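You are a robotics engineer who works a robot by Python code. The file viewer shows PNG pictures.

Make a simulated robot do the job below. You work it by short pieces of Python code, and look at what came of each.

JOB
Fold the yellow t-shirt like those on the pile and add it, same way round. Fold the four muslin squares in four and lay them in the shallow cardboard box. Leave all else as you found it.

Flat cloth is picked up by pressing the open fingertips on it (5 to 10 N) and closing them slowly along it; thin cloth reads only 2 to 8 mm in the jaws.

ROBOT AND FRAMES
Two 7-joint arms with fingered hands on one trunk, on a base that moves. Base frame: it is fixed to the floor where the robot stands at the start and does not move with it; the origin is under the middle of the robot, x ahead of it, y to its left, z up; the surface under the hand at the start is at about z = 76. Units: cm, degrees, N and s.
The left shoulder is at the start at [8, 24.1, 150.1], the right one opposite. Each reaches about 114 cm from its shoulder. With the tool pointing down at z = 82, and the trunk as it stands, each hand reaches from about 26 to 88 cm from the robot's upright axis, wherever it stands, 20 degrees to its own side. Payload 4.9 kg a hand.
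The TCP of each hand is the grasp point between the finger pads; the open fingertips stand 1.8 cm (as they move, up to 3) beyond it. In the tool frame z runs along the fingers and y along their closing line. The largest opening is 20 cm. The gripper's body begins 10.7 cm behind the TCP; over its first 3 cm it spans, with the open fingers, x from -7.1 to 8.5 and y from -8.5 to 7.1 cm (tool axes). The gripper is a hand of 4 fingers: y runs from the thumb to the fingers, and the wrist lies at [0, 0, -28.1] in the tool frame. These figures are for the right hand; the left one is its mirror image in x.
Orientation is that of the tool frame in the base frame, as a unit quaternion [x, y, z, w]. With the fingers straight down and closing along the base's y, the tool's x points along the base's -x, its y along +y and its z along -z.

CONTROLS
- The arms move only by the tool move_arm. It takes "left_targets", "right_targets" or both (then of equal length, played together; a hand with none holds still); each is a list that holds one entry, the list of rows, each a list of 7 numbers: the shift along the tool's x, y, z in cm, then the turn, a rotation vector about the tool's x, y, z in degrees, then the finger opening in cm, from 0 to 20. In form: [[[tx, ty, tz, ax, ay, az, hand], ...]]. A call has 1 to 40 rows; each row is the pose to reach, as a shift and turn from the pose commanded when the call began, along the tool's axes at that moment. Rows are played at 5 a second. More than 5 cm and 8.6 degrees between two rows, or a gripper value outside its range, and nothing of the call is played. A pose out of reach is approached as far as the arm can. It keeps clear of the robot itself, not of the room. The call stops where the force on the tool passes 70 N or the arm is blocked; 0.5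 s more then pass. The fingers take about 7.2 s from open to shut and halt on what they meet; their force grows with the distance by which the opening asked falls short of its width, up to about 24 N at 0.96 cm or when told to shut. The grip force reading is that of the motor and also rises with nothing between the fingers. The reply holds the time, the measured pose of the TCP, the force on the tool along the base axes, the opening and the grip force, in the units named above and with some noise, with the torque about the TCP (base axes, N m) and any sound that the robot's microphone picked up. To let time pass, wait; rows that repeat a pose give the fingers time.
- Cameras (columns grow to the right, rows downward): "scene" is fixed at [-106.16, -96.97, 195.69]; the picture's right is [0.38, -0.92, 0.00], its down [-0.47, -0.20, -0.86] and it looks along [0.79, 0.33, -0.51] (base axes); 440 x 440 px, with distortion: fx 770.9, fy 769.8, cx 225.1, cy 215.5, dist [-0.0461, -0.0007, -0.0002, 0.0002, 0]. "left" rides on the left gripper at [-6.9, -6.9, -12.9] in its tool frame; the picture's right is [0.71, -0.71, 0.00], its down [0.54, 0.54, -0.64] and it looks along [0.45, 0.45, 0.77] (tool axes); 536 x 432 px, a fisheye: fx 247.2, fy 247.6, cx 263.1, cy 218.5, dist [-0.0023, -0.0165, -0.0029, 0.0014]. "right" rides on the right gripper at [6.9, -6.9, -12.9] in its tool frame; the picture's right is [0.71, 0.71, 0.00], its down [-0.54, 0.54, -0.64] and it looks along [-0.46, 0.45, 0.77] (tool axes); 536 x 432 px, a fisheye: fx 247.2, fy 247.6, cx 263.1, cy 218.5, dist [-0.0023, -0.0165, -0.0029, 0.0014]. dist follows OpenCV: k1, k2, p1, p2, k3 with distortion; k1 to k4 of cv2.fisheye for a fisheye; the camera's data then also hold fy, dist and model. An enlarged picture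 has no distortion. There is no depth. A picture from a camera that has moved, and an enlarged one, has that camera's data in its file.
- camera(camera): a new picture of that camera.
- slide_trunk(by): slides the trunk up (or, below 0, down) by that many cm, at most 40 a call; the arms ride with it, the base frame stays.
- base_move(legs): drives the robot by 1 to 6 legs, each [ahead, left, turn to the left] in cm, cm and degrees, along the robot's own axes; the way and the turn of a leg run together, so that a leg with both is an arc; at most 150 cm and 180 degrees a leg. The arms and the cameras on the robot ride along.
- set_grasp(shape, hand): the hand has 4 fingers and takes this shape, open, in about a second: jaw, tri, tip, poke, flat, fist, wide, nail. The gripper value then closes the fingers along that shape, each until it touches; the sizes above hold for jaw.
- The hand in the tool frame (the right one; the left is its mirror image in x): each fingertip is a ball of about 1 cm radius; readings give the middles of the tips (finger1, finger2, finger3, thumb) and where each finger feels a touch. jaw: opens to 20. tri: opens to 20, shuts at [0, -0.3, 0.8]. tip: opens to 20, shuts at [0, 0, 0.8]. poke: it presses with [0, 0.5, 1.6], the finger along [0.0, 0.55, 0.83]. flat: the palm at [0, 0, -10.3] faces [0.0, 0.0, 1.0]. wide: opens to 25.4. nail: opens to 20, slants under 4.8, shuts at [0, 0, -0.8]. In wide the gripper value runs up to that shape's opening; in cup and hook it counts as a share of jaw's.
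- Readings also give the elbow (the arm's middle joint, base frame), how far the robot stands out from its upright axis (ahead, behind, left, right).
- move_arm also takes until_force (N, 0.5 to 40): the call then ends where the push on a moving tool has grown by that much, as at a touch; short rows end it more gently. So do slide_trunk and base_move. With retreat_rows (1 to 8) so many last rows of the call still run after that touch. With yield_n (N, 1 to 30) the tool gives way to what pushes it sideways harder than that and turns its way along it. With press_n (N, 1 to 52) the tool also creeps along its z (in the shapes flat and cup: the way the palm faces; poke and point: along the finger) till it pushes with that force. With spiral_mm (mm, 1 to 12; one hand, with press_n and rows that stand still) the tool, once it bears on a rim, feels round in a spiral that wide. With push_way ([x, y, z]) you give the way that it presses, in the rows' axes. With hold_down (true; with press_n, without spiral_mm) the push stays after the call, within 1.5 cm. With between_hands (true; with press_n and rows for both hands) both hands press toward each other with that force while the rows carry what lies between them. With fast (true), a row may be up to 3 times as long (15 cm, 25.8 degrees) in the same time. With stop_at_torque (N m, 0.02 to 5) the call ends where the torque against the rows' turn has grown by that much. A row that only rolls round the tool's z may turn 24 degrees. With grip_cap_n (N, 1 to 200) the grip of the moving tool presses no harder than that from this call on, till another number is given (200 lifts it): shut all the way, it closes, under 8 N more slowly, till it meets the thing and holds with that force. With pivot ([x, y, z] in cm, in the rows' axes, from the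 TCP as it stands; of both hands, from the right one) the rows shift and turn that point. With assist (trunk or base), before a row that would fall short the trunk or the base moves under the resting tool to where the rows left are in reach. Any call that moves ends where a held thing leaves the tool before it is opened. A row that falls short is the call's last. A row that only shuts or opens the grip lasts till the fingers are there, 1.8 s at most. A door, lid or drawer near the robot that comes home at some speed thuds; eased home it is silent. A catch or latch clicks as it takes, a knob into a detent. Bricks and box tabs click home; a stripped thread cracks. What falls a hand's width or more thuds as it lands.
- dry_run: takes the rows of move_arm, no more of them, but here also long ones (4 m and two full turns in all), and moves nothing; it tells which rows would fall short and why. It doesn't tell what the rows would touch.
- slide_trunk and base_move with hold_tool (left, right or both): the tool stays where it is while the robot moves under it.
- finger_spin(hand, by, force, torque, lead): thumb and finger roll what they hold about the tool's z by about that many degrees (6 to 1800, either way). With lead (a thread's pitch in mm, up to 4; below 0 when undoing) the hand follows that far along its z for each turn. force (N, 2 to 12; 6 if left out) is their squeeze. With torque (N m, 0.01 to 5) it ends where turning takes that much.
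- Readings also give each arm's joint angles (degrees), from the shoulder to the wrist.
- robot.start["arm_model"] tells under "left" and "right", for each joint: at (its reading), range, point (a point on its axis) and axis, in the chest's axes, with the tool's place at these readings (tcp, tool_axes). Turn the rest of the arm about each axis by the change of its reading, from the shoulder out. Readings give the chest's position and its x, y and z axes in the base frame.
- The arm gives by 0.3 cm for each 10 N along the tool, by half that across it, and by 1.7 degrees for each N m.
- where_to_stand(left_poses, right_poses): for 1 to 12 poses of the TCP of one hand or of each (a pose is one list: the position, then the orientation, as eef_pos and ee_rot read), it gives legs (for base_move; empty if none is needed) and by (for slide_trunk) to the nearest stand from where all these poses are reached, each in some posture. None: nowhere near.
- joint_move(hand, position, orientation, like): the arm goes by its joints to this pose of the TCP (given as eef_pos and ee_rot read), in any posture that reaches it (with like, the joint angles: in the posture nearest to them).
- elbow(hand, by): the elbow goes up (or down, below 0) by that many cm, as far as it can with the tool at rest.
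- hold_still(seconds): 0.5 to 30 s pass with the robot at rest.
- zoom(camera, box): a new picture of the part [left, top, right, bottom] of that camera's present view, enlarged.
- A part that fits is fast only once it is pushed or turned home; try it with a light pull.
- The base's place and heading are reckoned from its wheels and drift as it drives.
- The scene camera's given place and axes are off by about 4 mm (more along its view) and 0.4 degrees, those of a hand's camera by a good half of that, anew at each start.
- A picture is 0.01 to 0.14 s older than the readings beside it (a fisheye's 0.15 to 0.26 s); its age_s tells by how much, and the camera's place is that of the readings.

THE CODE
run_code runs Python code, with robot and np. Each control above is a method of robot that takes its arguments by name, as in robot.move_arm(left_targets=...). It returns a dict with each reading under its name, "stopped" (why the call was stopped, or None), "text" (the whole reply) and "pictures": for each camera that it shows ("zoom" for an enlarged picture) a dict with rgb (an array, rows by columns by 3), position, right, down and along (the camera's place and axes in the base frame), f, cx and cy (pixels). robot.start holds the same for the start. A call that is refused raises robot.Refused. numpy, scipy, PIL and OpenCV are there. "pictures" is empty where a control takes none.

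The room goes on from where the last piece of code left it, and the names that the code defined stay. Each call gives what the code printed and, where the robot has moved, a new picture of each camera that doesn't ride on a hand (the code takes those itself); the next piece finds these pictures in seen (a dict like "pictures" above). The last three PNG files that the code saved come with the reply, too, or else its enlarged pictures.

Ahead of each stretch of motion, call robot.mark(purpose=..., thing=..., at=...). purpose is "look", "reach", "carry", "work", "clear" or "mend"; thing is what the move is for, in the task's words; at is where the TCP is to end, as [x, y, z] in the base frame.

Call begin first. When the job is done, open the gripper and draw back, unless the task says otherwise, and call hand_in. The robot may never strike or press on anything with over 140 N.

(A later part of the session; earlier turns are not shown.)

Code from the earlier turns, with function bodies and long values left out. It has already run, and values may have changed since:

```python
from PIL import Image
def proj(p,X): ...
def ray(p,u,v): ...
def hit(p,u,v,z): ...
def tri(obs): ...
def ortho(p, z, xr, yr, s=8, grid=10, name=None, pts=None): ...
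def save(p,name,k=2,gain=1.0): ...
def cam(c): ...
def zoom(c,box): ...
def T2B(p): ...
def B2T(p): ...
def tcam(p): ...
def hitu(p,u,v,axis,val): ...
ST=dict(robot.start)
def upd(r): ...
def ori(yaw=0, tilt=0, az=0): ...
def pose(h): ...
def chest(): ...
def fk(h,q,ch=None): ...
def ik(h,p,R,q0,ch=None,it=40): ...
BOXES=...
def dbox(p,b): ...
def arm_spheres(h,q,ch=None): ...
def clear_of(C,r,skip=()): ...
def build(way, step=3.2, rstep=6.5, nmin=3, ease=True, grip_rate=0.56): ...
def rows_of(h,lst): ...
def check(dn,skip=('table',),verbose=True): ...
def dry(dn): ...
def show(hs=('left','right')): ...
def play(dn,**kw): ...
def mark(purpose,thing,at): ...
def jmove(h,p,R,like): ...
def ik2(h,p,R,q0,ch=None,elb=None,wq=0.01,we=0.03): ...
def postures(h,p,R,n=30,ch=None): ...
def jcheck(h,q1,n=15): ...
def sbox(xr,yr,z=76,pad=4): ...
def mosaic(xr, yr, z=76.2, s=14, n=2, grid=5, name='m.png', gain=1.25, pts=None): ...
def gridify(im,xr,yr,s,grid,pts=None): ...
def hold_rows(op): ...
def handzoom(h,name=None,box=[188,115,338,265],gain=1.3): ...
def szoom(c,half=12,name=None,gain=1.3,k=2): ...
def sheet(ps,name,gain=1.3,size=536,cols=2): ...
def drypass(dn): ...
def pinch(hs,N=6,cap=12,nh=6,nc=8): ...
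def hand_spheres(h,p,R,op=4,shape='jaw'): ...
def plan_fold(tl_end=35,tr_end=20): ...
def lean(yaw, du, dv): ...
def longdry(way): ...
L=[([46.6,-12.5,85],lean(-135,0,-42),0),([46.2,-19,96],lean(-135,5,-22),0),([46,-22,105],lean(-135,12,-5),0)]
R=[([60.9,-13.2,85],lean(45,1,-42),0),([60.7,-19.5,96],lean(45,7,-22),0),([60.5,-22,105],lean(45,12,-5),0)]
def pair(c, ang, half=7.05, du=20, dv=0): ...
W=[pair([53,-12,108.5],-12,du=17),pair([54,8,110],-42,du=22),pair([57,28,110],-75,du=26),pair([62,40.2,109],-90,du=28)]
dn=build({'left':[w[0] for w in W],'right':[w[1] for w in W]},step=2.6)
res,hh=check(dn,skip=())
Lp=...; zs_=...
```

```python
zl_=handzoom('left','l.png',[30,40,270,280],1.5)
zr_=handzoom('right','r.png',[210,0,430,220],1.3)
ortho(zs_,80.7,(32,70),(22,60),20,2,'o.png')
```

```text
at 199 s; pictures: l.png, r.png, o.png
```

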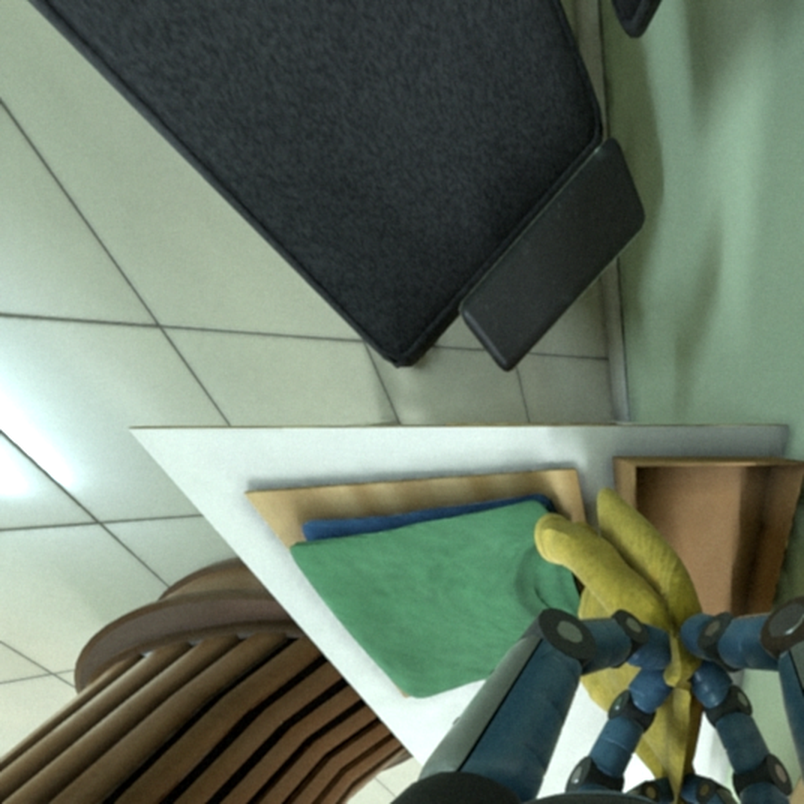

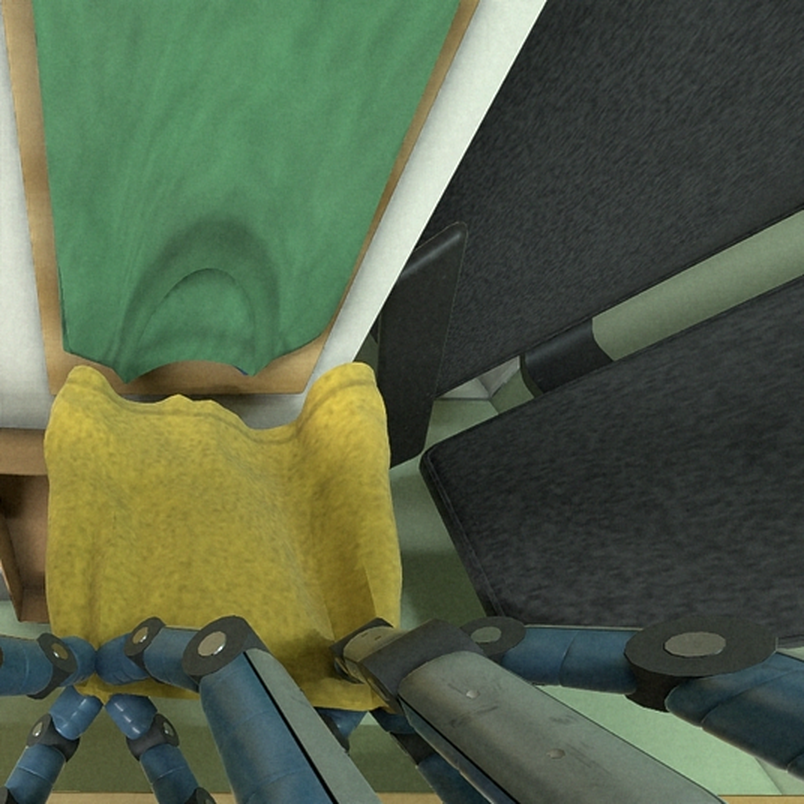

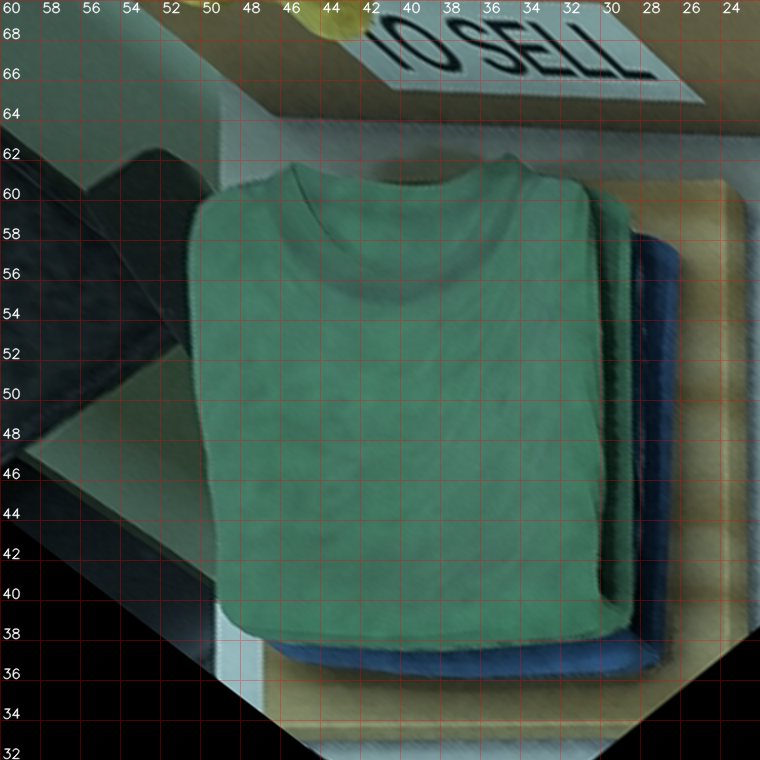

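```python
print('hem R',tri([(zs_,563/2,513/2),(zr_,85/1.5,368/1.5)]))
print('hem L',tri([(zs_,325/2,403/2),(zr_,350/1.5,366/1.5),(zl_,545/1.5,522/1.5)]))
for v in(30,31,32): print('shoulder R',hitu(zs_,716/2,474/2,1,v).round(1))
for v in(49,50): print('shoulder L',hitu(zl_,605/1.5,492/1.5,1,v).round(1), hit(zl_,605/1.5,492/1.5,85.5).round(1))
print('green collar tips',tri([(zs_,598/2,603/2),(zr_,128/1.5,381/1.5)]),tri([(zs_,445/2,544/2),(zr_,252/1.5,375/1.5)]))
print('green near left',tri([(zs_,57/2,700/2),(zl_,291/1.5,548/1.5)]))
print('table left corner',hit(zl_,131/1.5,427/1.5,76).round(1),'chair',hit(zl_,400/1.5,366/1.5,48).round(1))
```

```text
hem R (array([58.83, 32.22, 88.18]), [0.07, 0.07])
hem L (array([59.12, 49.69, 88.29]), [0.58, 0.63, 0.47])
shoulder R [67.2 30.  87.7]
shoulder R [68.1 31.  86.9]
shoulder R [69.  32.  86.2]
shoulder L [69.5 49.  73.5] [66.1 51.1 85.5]
shoulder L [67.8 50.  79.2] [66.1 51.1 85.5]
green collar tips (array([63.24, 35.45, 79.92]), [0.05, 0.05]) (array([62.5 , 45.9 , 80.24]), [0.2, 0.2])
green near left (array([39.36, 48.43, 80.31]), [0.31, 0.31])
table left corner [34.5 56.3 76. ] chair [50.2 61.9 48. ]
at 199 s; pictures: none, as the robot has not moved
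```

```python
mark('carry','yellow t-shirt',[55,32.6,96.5])
W=[pair([64,39.7,106],-90,du=40),pair([63.8,39.6,102.2],-90,du=44),pair([55,39.6,96.5],-90,du=46)]
dn=build({'left':[w[0] for w in W],'right':[w[1] for w in W]},step=1.8,rstep=4);res,hh=check(dn,skip=())
if drypass(dn) and hh[0]>1.2:
    r=play(dn);show()
    Lp,Rp=tcam(cam('left')),tcam(cam('right'))
    Image.fromarray(np.hstack([Lp['rgb'],Rp['rgb']])).save('h.png')
    zs_=szoom([58,40,85],18,'z.png',1.5)
    zl_=handzoom('left','l.png',[110,20,350,260],1.5)
```

```text
check left hand (3.5, 'shelf', 2) arm (21.5, 'upshelf', 0) ikerr 0 q [  97.   74. -131.  122.    5.  -38.  -66.]
 check right hand (3.6, 'shelf', 2) arm (21.7, 'upshelf', 0) ikerr 0 q [-18.  55. -93.  80.  11. -93.  59.]
 rows 14 hand-hand (2.4, 0)
 left: p[55.05 46.55 96.46] z[ 0.72  0.   -0.7 ] y[-0.49 -0.71 -0.51] open 2.52 grip 23.8 F[-1.5  1.4  0.5] elbow[  3.  66. 135.] q[  98   74 -131  122    5  -38  -67]
 right: p[55.1  32.56 96.48] z[ 0.72  0.   -0.69] y[0.49 0.7  0.51] open 2.67 grip 23.6 F[ 1.4 -0.4  0.8] elbow[ 40.  -8. 124.] q[-18  55 -93  80  11 -92  60]
 t 202.3 stopped None
at 203 s; pictures: scene, h.png, z.png, l.png
```

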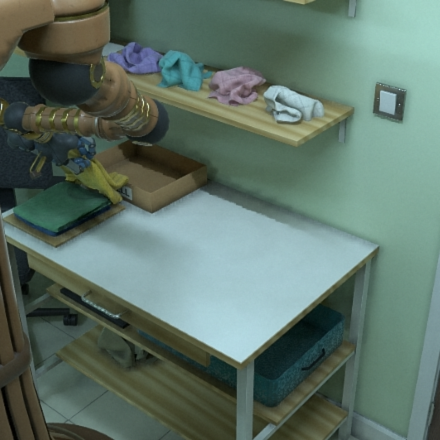

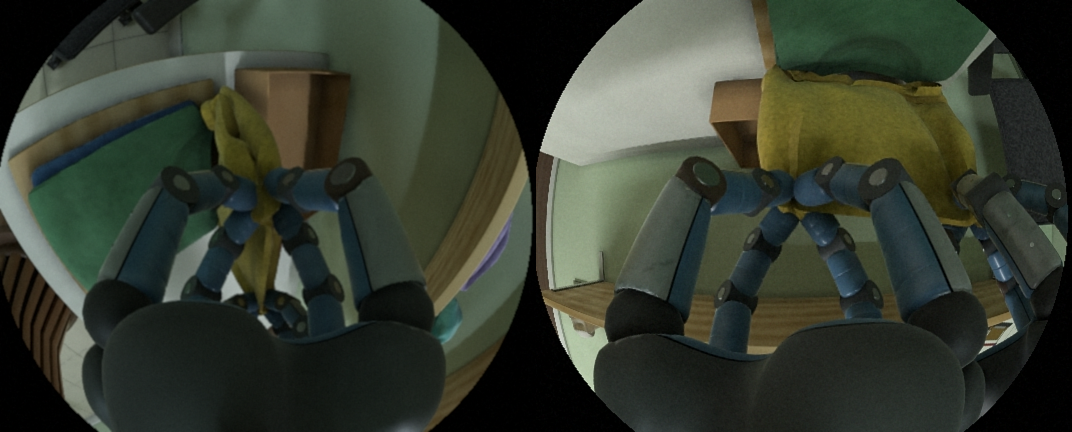

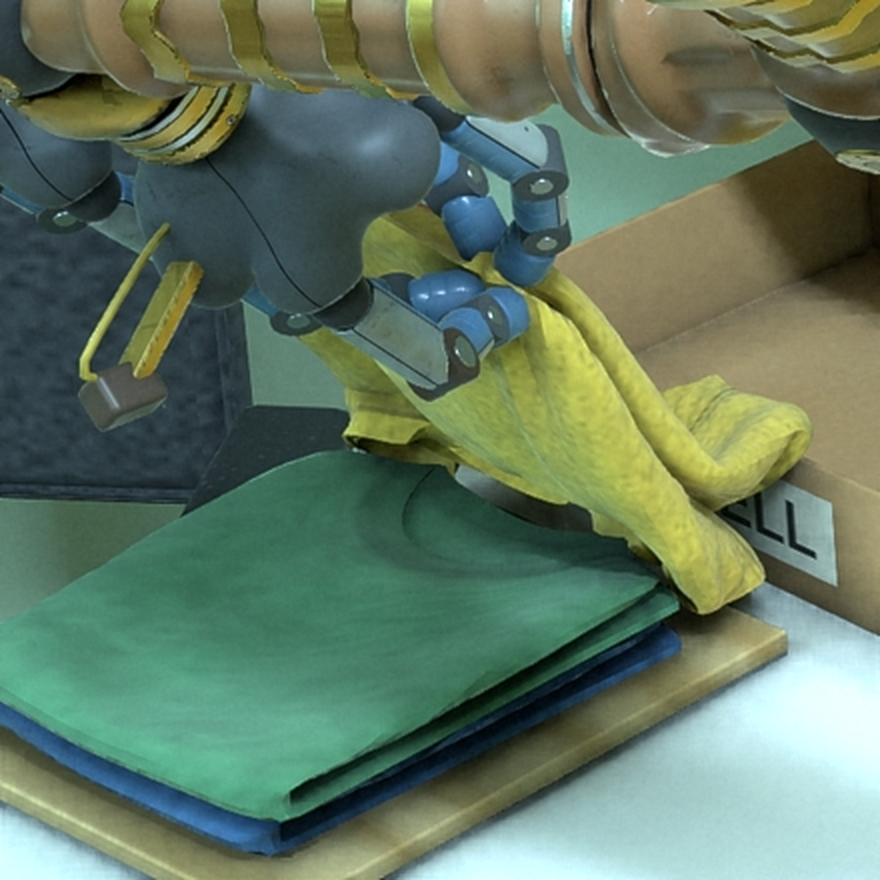

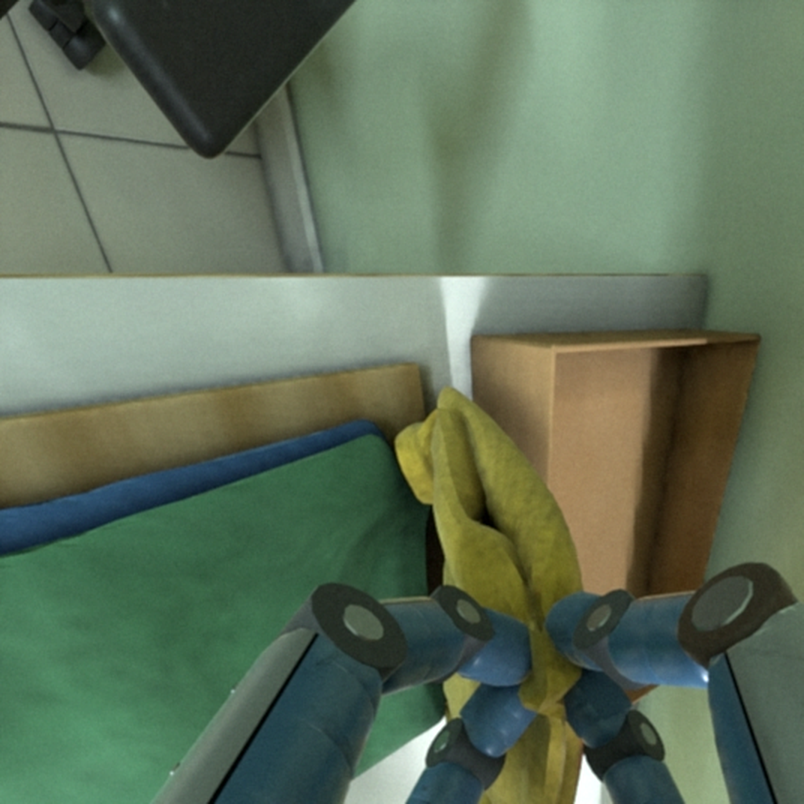

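```python
mark('carry','yellow t-shirt',[41.5,32.6,84.5])
W=[pair([50.5,39.7,96],-90,du=47),pair([46,39.8,91],-90,du=49),pair([41.8,39.9,84.8],-90,du=50)]
dn=build({'left':[w[0] for w in W],'right':[w[1] for w in W]},step=1.6,rstep=4);res,hh=check(dn,skip=())
if drypass(dn) and hh[0]>1.2:
    r=play(dn);show()
    Lp,Rp=tcam(cam('left')),tcam(cam('right'))
    Image.fromarray(np.hstack([Lp['rgb'],Rp['rgb']])).save('h.png')
    zs_=szoom([54,40,82],18,'z.png',1.5)
    zl_=handzoom('left','l.png',[170,40,410,280],1.5)
```

```text
check left hand (2.1, 'pile', 13) arm (24.2, 'pile', 13) ikerr 8.0 q [ 106.   70. -146.  115.  -39.  -30.  -38.]
 check right hand (2.1, 'pile', 13) arm (24.8, 'shelf', 0) ikerr 0 q [-29.  46. -98.  72.   3. -94.  73.]
 rows 14 hand-hand (2.5, 1)
DRY: left hand would fall short: row 10, 11, 12, 13, 14 (row 10: joint 1, 3 at its end (1 is at the shoulder); short by 0.9 cm and 0.0 degrees; another posture of the arm reaches the last pose; with assist the robot looks for a place from which the rows are in reach)
left fingertips at the last pose, as now bent (base frame): [[53.0, 33.9, 83.9], [52.8, 32.2, 83.9], [54.2, 32.2, 85.6], [54.8, 34.1, 85.4]]
right fingertips at the last pose, as now bent (base frame): [[49.0, 20.6, 83.9], [50.5, 20.6, 85.3], [49.9, 18.7, 85.4], [48.6, 18.8, 83.8]]
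at 203 s; pictures: scene
```

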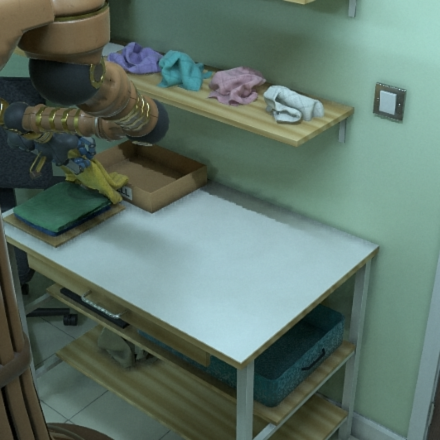

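```python
r=upd(robot.base_move(legs=[[-8,0,0]],hold_tool='both'));show();print(ST['robot x, y, heading'])
dn=build({'left':[w[0] for w in W],'right':[w[1] for w in W]},step=1.6,rstep=4);res,hh=check(dn,skip=())
if drypass(dn) and hh[0]>1.2:
    r=play(dn);show()
    Lp,Rp=tcam(cam('left')),tcam(cam('right'))
    Image.fromarray(np.hstack([Lp['rgb'],Rp['rgb']])).save('h.png')
    zs_=szoom([54,40,82],18,'z.png',1.5)
    zl_=handzoom('left','l.png',[170,40,410,280],1.5)
```

```text
left: p[54.75 46.76 96.42] z[ 0.72  0.   -0.69] y[-0.49 -0.71 -0.51] open 2.52 grip 24.4 F[-2.3  1.2  1.2] elbow[  3.  66. 134.] q[  88   73 -126  113   10  -37  -66]
 right: p[54.84 32.7  96.45] z[ 0.72  0.01 -0.69] y[0.49 0.7  0.52] open 2.67 grip 23.8 F[-0.  -0.9  1.5] elbow[ 32.  -8. 126.] q[-18  58 -91  71  13 -84  55]
 t 205.6 stopped None
[-9.63, 3.23, -16.0]
 check left hand (2.1, 'pile', 13) arm (24.8, 'pile', 13) ikerr 0 q [ 106.   63. -141.  110.  -20.  -28.  -57.]
 check right hand (2.1, 'pile', 13) arm (24.8, 'pile', 13) ikerr 0 q [-26.  48. -97.  67.   3. -86.  69.]
 rows 14 hand-hand (2.5, 0)
 left: p[41.79 46.89 84.76] z[ 0.77  0.   -0.64] y[-0.45 -0.71 -0.54] open 2.52 grip 24.1 F[-2.2  0.9  1.1] elbow[-10.  63. 127.] q[ 104   64 -142  110  -24  -28  -52]
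 right: p[41.8  32.86 84.82] z[ 0.77  0.   -0.64] y[0.45 0.71 0.54] open 2.67 grip 24.3 F[ 1.6 -0.2  1.3] elbow[ 25.  -5. 119.] q[-27  48 -96  66   3 -86  68]
 t 208.9 stopped None
at 212 s; pictures: scene, h.png, z.png, l.png
```

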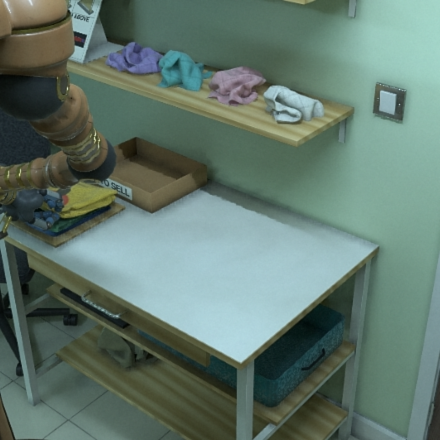

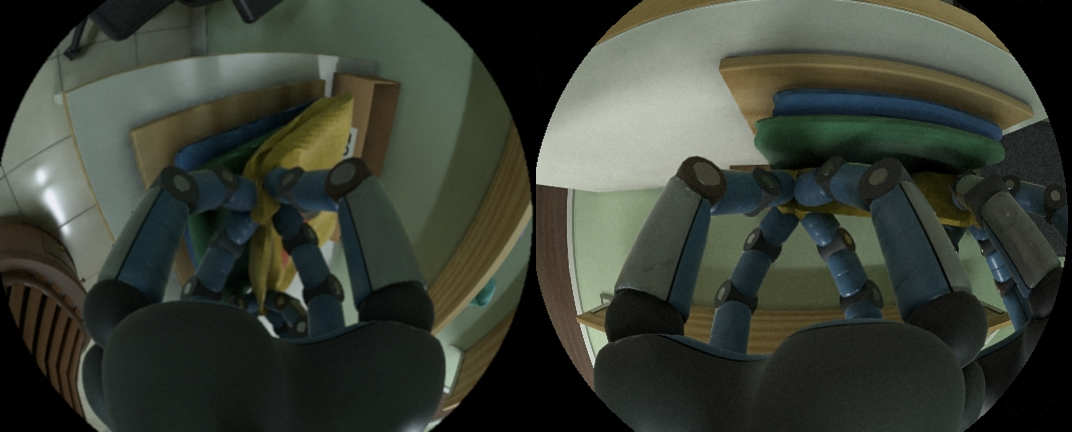

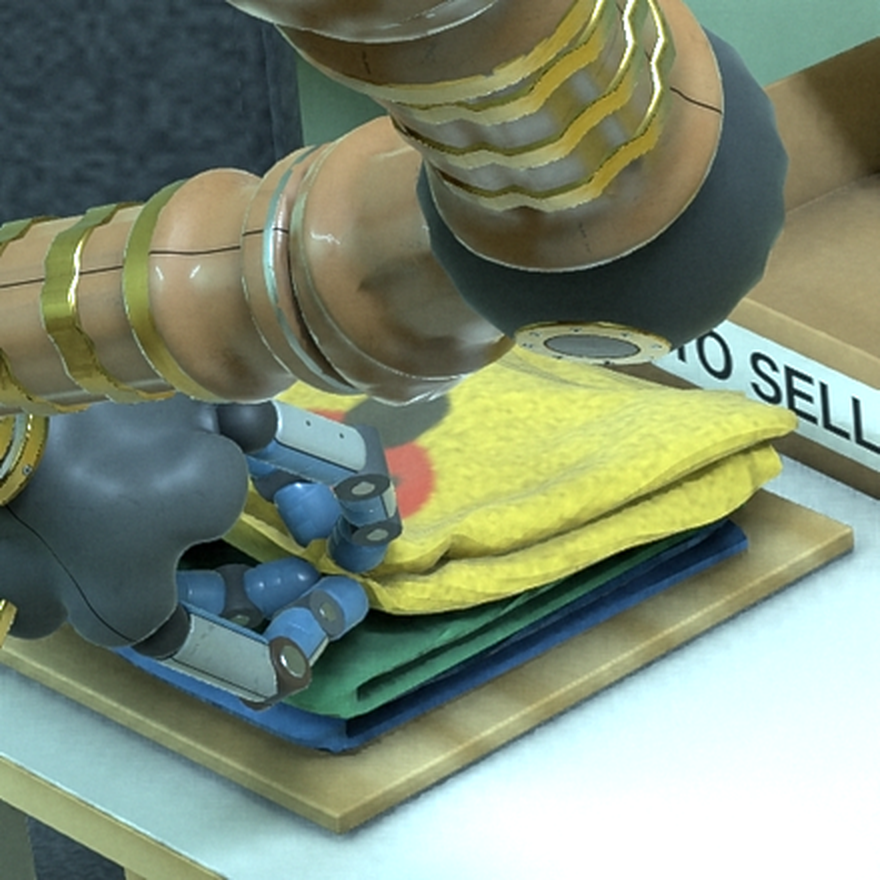

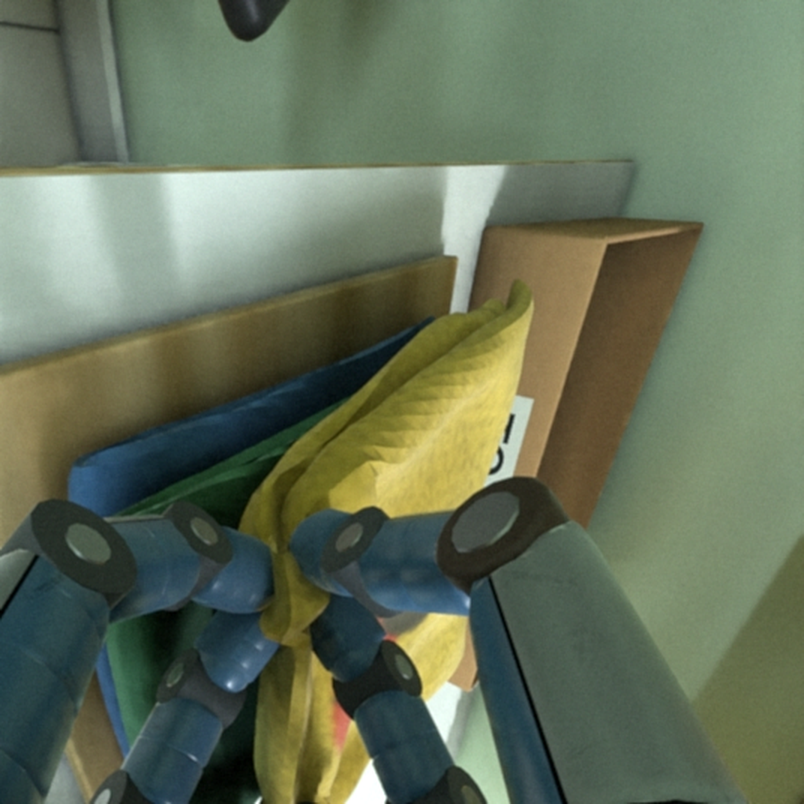

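```python
mark('carry','yellow t-shirt',[40.3,32.8,83.8])
a=pair([40.3,39.9,83.8],-90,du=48)
dn=build({'left':[a[0],(a[0][0],a[0][1],2.4),(a[0][0]+[-0.3,0.2,0.5],a[0][1],4.6)],'right':[a[1],(a[1][0],a[1][1],2.4),(a[1][0]+[-0.3,-0.2,0.5],a[1][1],4.6)]},step=1.0,rstep=4,grip_rate=0.6)
res,hh=check(dn,skip=())
if drypass(dn) and hh[0]>1.2:
    r=play(dn);show()
    zs_=szoom([54,40,82],18,'z.png',1.5)
    zl_=handzoom('left','l.png',[170,40,410,280],1.5)
```

```text
check left hand (0.0, 'pile', 7) arm (24.9, 'pile', 0) ikerr 0 q [ 104.   66. -144.  111.  -22.  -29.  -52.]
 check right hand (0.0, 'pile', 7) arm (24.9, 'pile', 0) ikerr 0 q [-26.  47. -96.  68.   4. -87.  68.]
 rows 12 hand-hand (2.5, 0)
 left: p[40.   47.23 84.42] z[ 0.75 -0.   -0.66] y[-0.47 -0.71 -0.53] open 4.74 grip 0.1 F[-2.5  2.2  3.5] elbow[-10.  63. 128.] q[ 104   66 -144  110  -22  -28  -52]
 right: p[39.97 32.65 84.25] z[ 0.74  0.   -0.67] y[0.47 0.7  0.53] open 4.74 grip 0.1 F[ 0.  -2.9  0.3] elbow[ 25.  -6. 119.] q[-27  47 -96  68   4 -87  69]
 t 216.3 stopped None
at 217 s; pictures: scene, z.png, l.png
```

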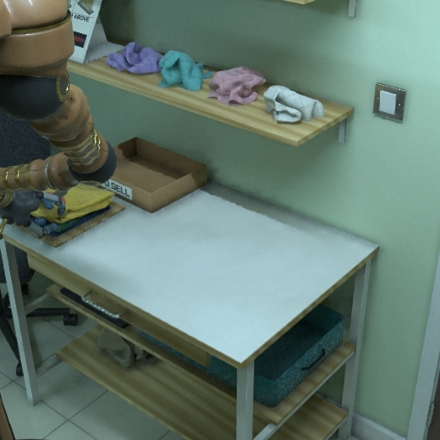

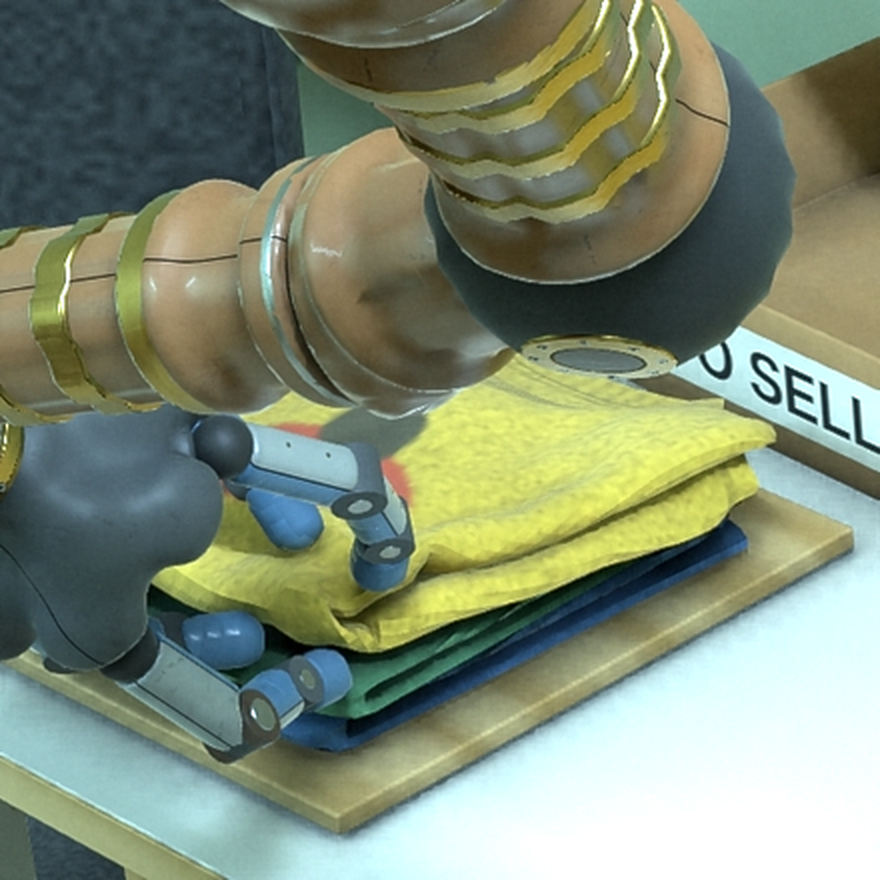

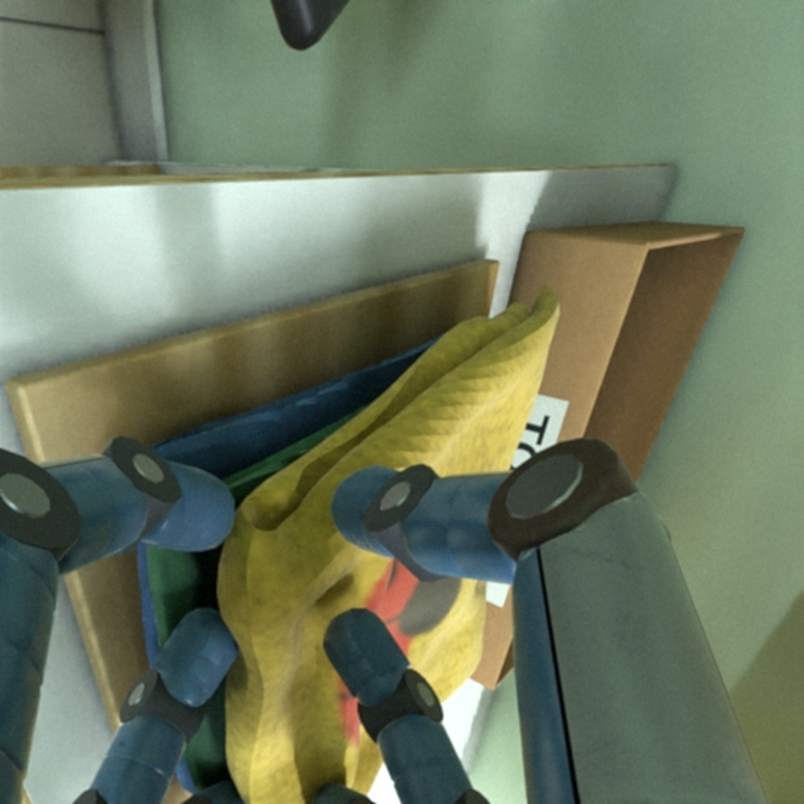

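```python
Z={}
for n,b in dict(white=[256,72,330,146],pink=[200,52,274,126],teal=[148,32,222,106],purple=[96,22,170,96]).items():
    Z[n]=tcam(zoom('scene',b))
sheet([Z['white'],Z['pink']],'a.png',1.25,800);sheet([Z['teal'],Z['purple']],'b.png',1.5,800)
raw=mosaic((62,100),(-35,65),116,10,3,name='m.png')
```

```text
at 217 s; pictures: a.png, b.png, m.png
```

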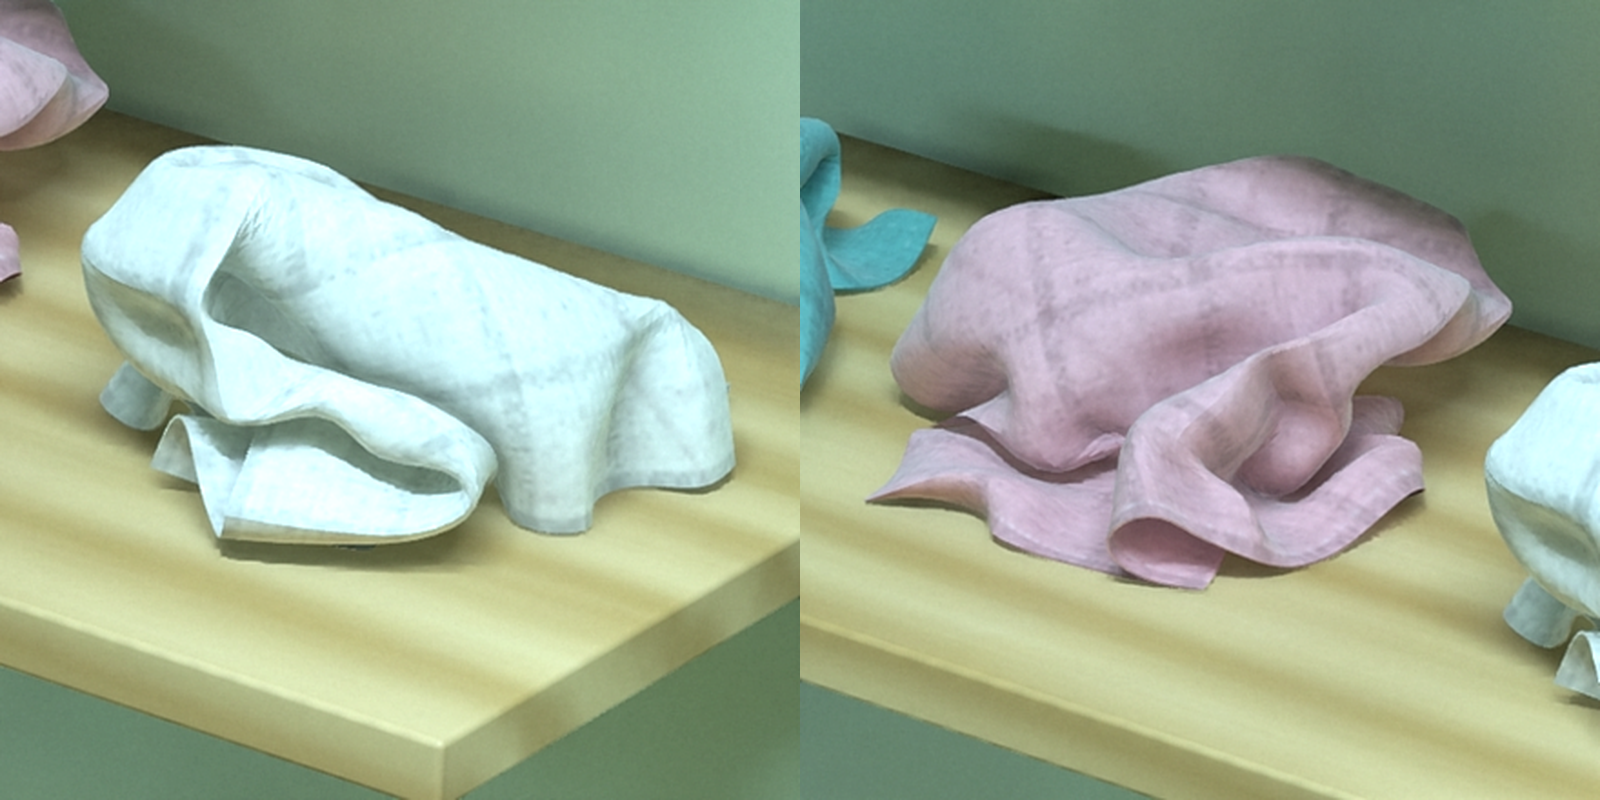

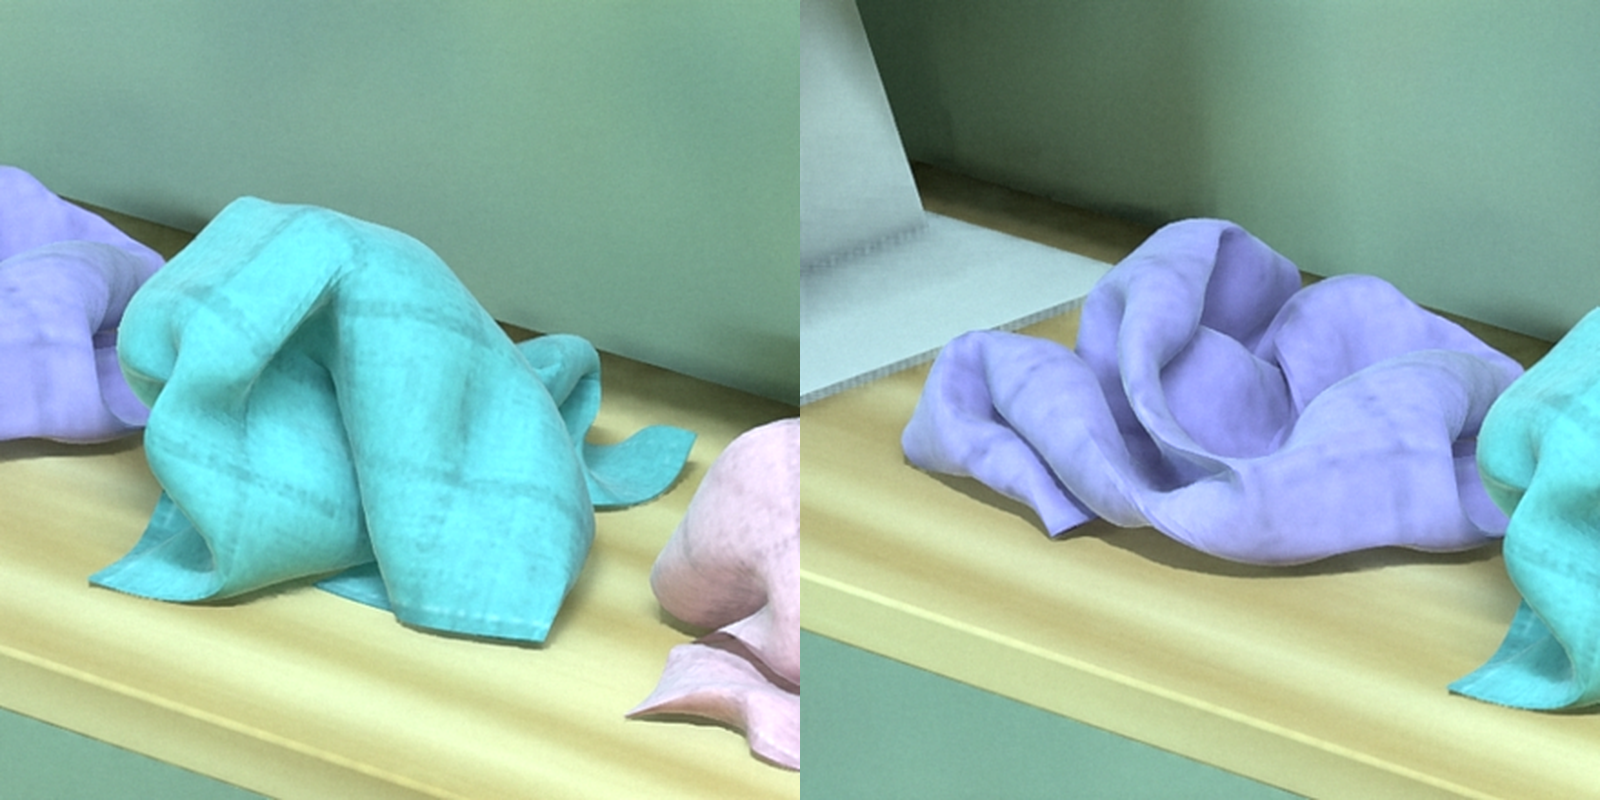

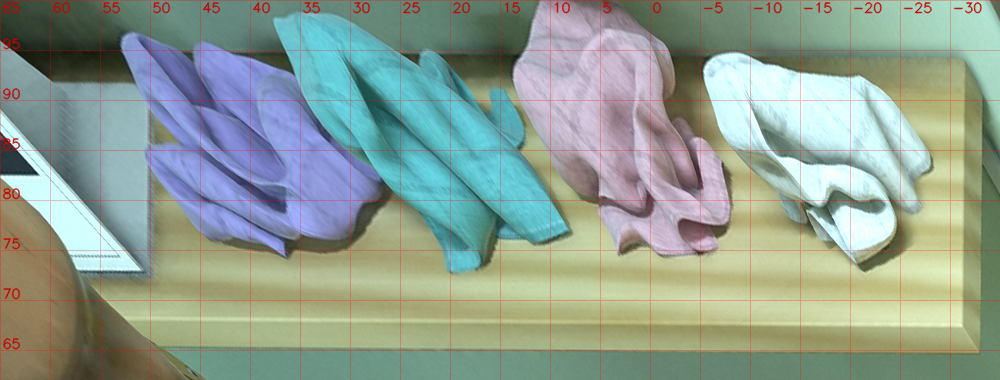

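```python
mark('clear','yellow t-shirt',[41,45,98])
BOXES['pile']=([39,30,76],[64,50.5,85])
dn=build({'left':[([39.2,47.3,88],lean(-225,44,0),4.6),([42,45,99],lean(-225,36,0),4.6)],'right':[([39,32.3,88],lean(-45,44,0),4.6),([42,22,98],lean(-40,34,0),4.6)]},step=2.6)
res,hh=check(dn,skip=('pile',))
if drypass(dn) and hh[0]>1.2:
    r=play(dn);show()
    Lp,Rp=tcam(cam('left')),tcam(cam('right'))
    a=ortho(Lp,83,(32,72),(20,60),14,5);b=ortho(Rp,83,(32,72),(20,60),14,5)
    Image.fromarray(np.hstack([a,b])).save('o.png')
    zs_=szoom([52,40,82],18,'z.png',1.5)
```

```text
check left hand (6.2, 'table', 0) arm (23.9, 'pile', 0) ikerr 0 q [  86.   90. -137.  130.   11.  -43.  -50.]
 check right hand (6.1, 'table', 0) arm (23.9, 'pile', 0) ikerr 0 q [  0.  53. -97. 102.  19. -99.  51.]
 rows 10 hand-hand (3.0, 0)
 left: p[42.19 44.82 98.94] z[ 0.58  0.   -0.81] y[-0.57 -0.71 -0.41] open 4.59 grip 0.0 F[-0.9  2.1  0.7] elbow[  4.  69. 147.] q[  86   91 -137  130   11  -42  -50]
 right: p[42.08 21.85 98.06] z[ 0.56 -0.   -0.83] y[0.53 0.77 0.36] open 4.62 grip 0.1 F[ 0.8 -2.6  1.3] elbow[ 33. -19. 122.] q[   0   53  -97  102   19 -100   51]
 t 220.6 stopped None
at 221 s; pictures: scene, o.png, z.png
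```

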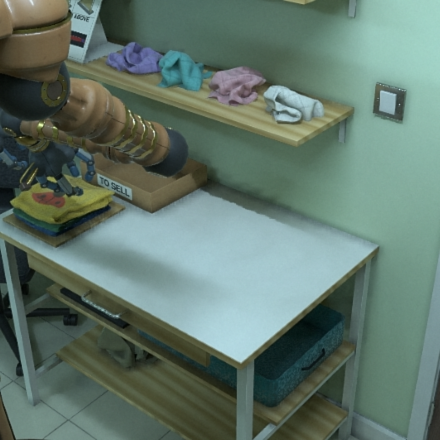

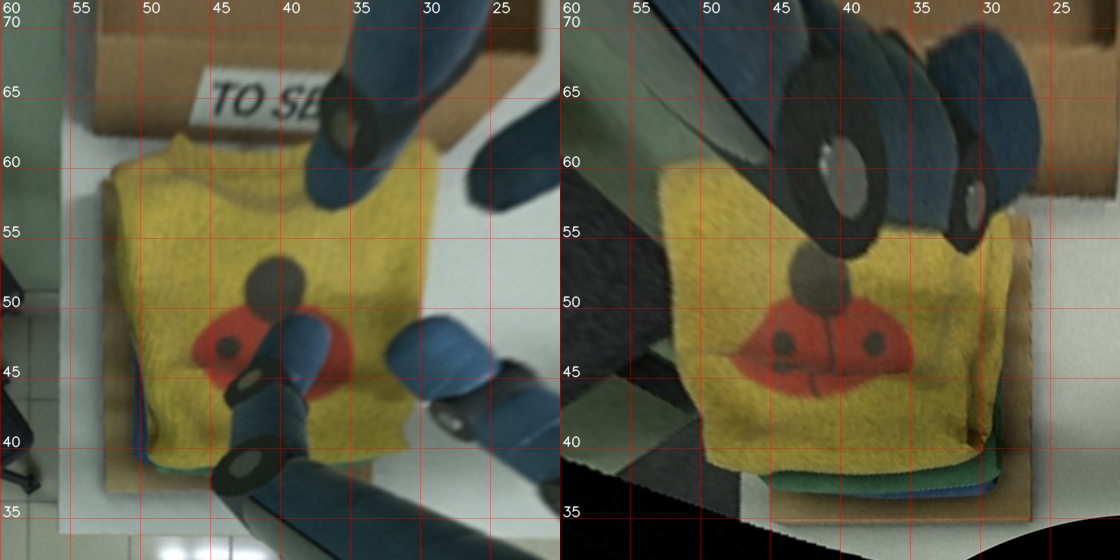

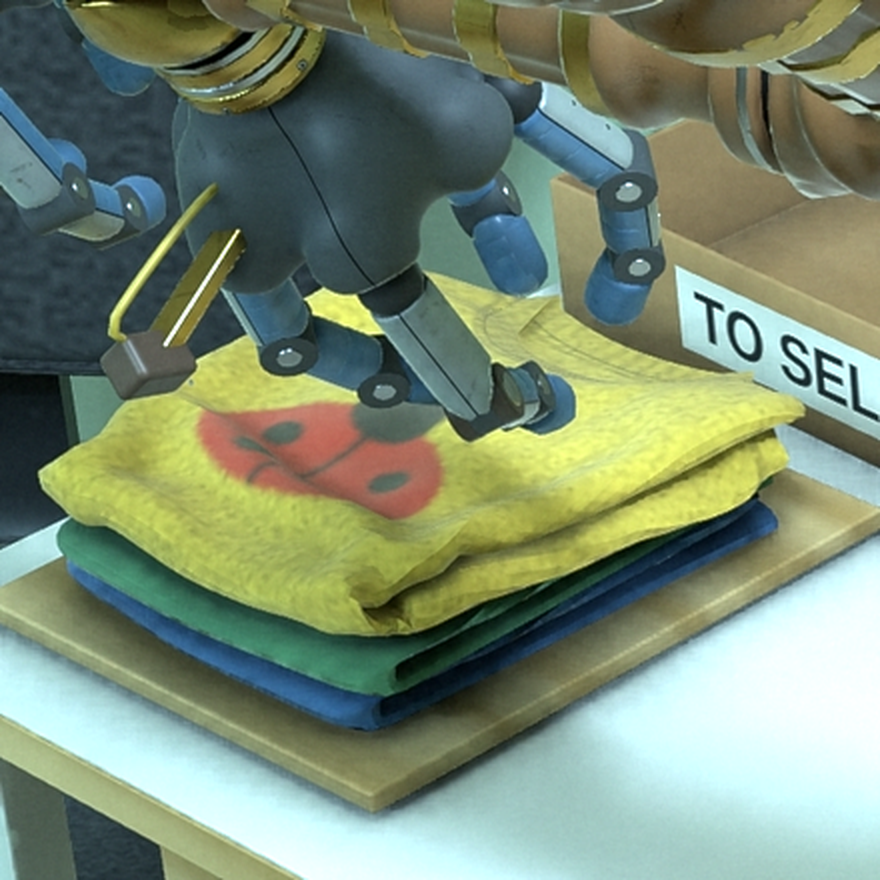

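```python
BOXES['sign']=([72,50,115],[93,85,150])
mark('reach','teal muslin square',[66,13,123])
dn=build({'left':[([50,32,113],lean(-225,44,-3),4.6),([66,13,123],lean(-225,50,-5),4.6)],'right':[([43,0,95],lean(0,38,8),4.6),([44,-20,92],lean(45,45,20),4.6)]},step=3.2)
res,hh=check(dn,skip=())
if drypass(dn) and hh[0]>1.2:
    r=play(dn);show()
    Lp=tcam(cam('left'));save(Lp,'l.png',1.8,1.3)
    zs_=szoom([80,17,118],13,'z.png',1.4)
```

```text
check left hand (5.9, 'shelf', 17) arm (21.9, 'upshelf', 17) ikerr 0 q [  44.   93. -104.  123.   32.  -69.  -40.]
 check right hand (12.1, 'table', 17) arm (29.8, 'shelf', 2) ikerr 0.4 q [  68.   74. -146.  123.  -23.  -45.  -15.]
 rows 18 hand-hand (11.9, 0)
 left: p[ 65.79  12.89 123.03] z[ 0.76 -0.07 -0.64] y[-0.48 -0.73 -0.49] open 4.59 grip 0.1 F[-2.9  3.9  1.5] elbow[ 32.  53. 151.] q[  46   93 -104  124   32  -68  -40]
 right: p[ 44.09 -19.91  92.06] z[ 0.69  0.31 -0.65] y[-0.59  0.76 -0.27] open 4.62 grip 0.1 F[ 0.3 -1.8  2.7] elbow[ 17. -61. 135.] q[  66   75 -147  124  -23  -47  -13]
 t 225.3 stopped None
at 225 s; pictures: scene, l.png, z.png
```

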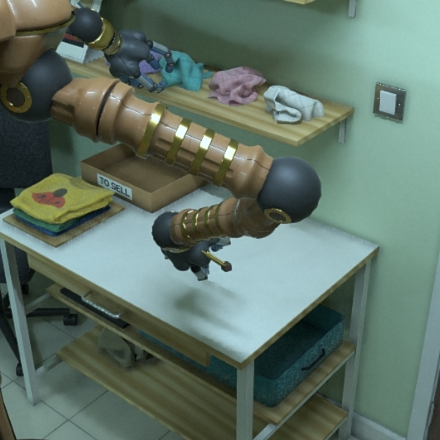

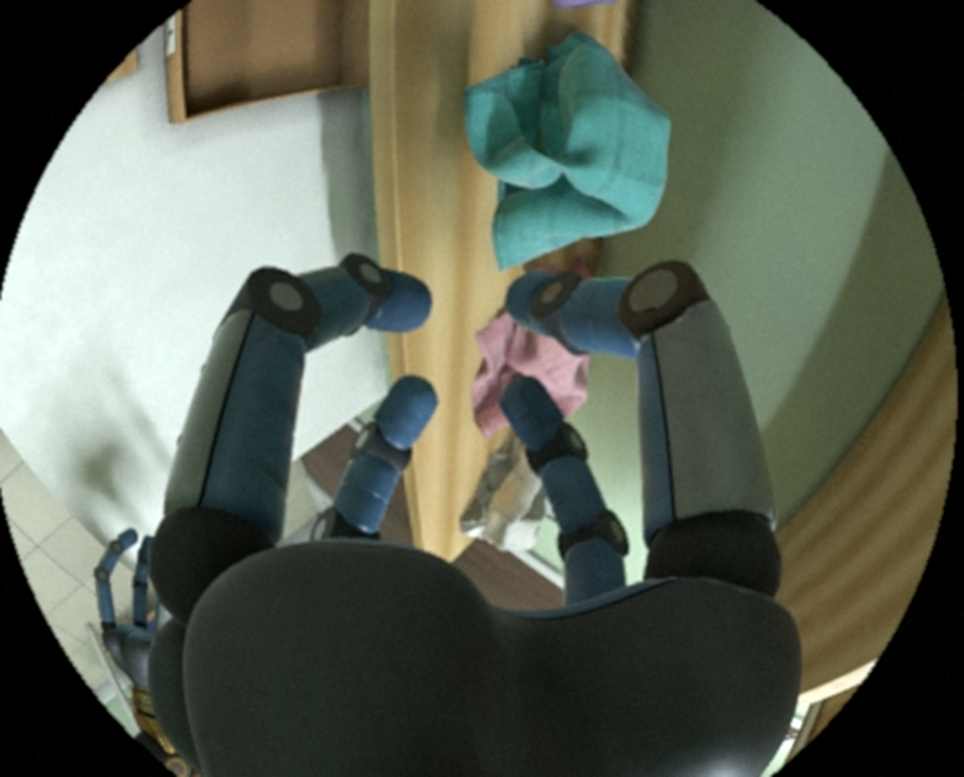

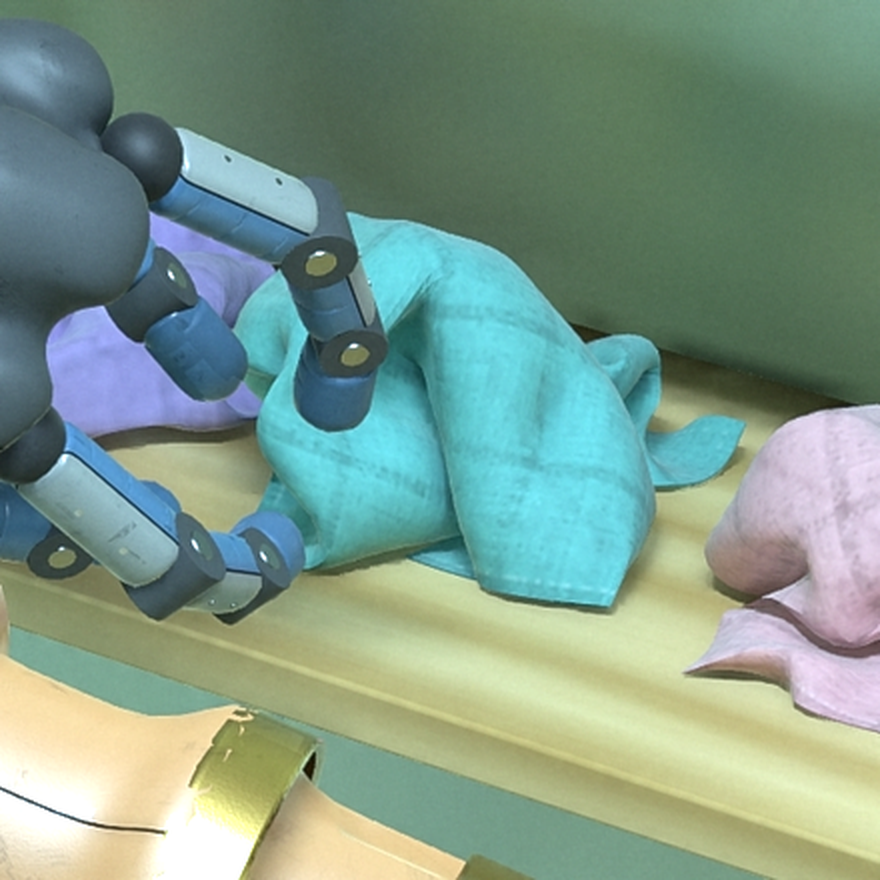

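```python
zl_=handzoom('left','l.png',[240,10,385,155],1.4)
print(hit(zs_,611/2,606/2,115).round(1),hit(Lp,503/1.8,268/1.8,115).round(1),tri([(zs_,611/2,606/2),(Lp,503/1.8,268/1.8)]))
a=ortho(zl_,115.3,(66,96),(4,34),20,2);b=ortho(Z['teal'],115.3,(66,96),(4,34),20,2)
Image.fromarray(np.hstack([a,b])).save('o.png')
```

```text
[ 78.9   9.7 115. ] [ 78.6   9.1 115. ] (array([ 78.39,   9.27, 115.21]), [0.07, 0.07])
at 225 s; pictures: l.png, o.png
```

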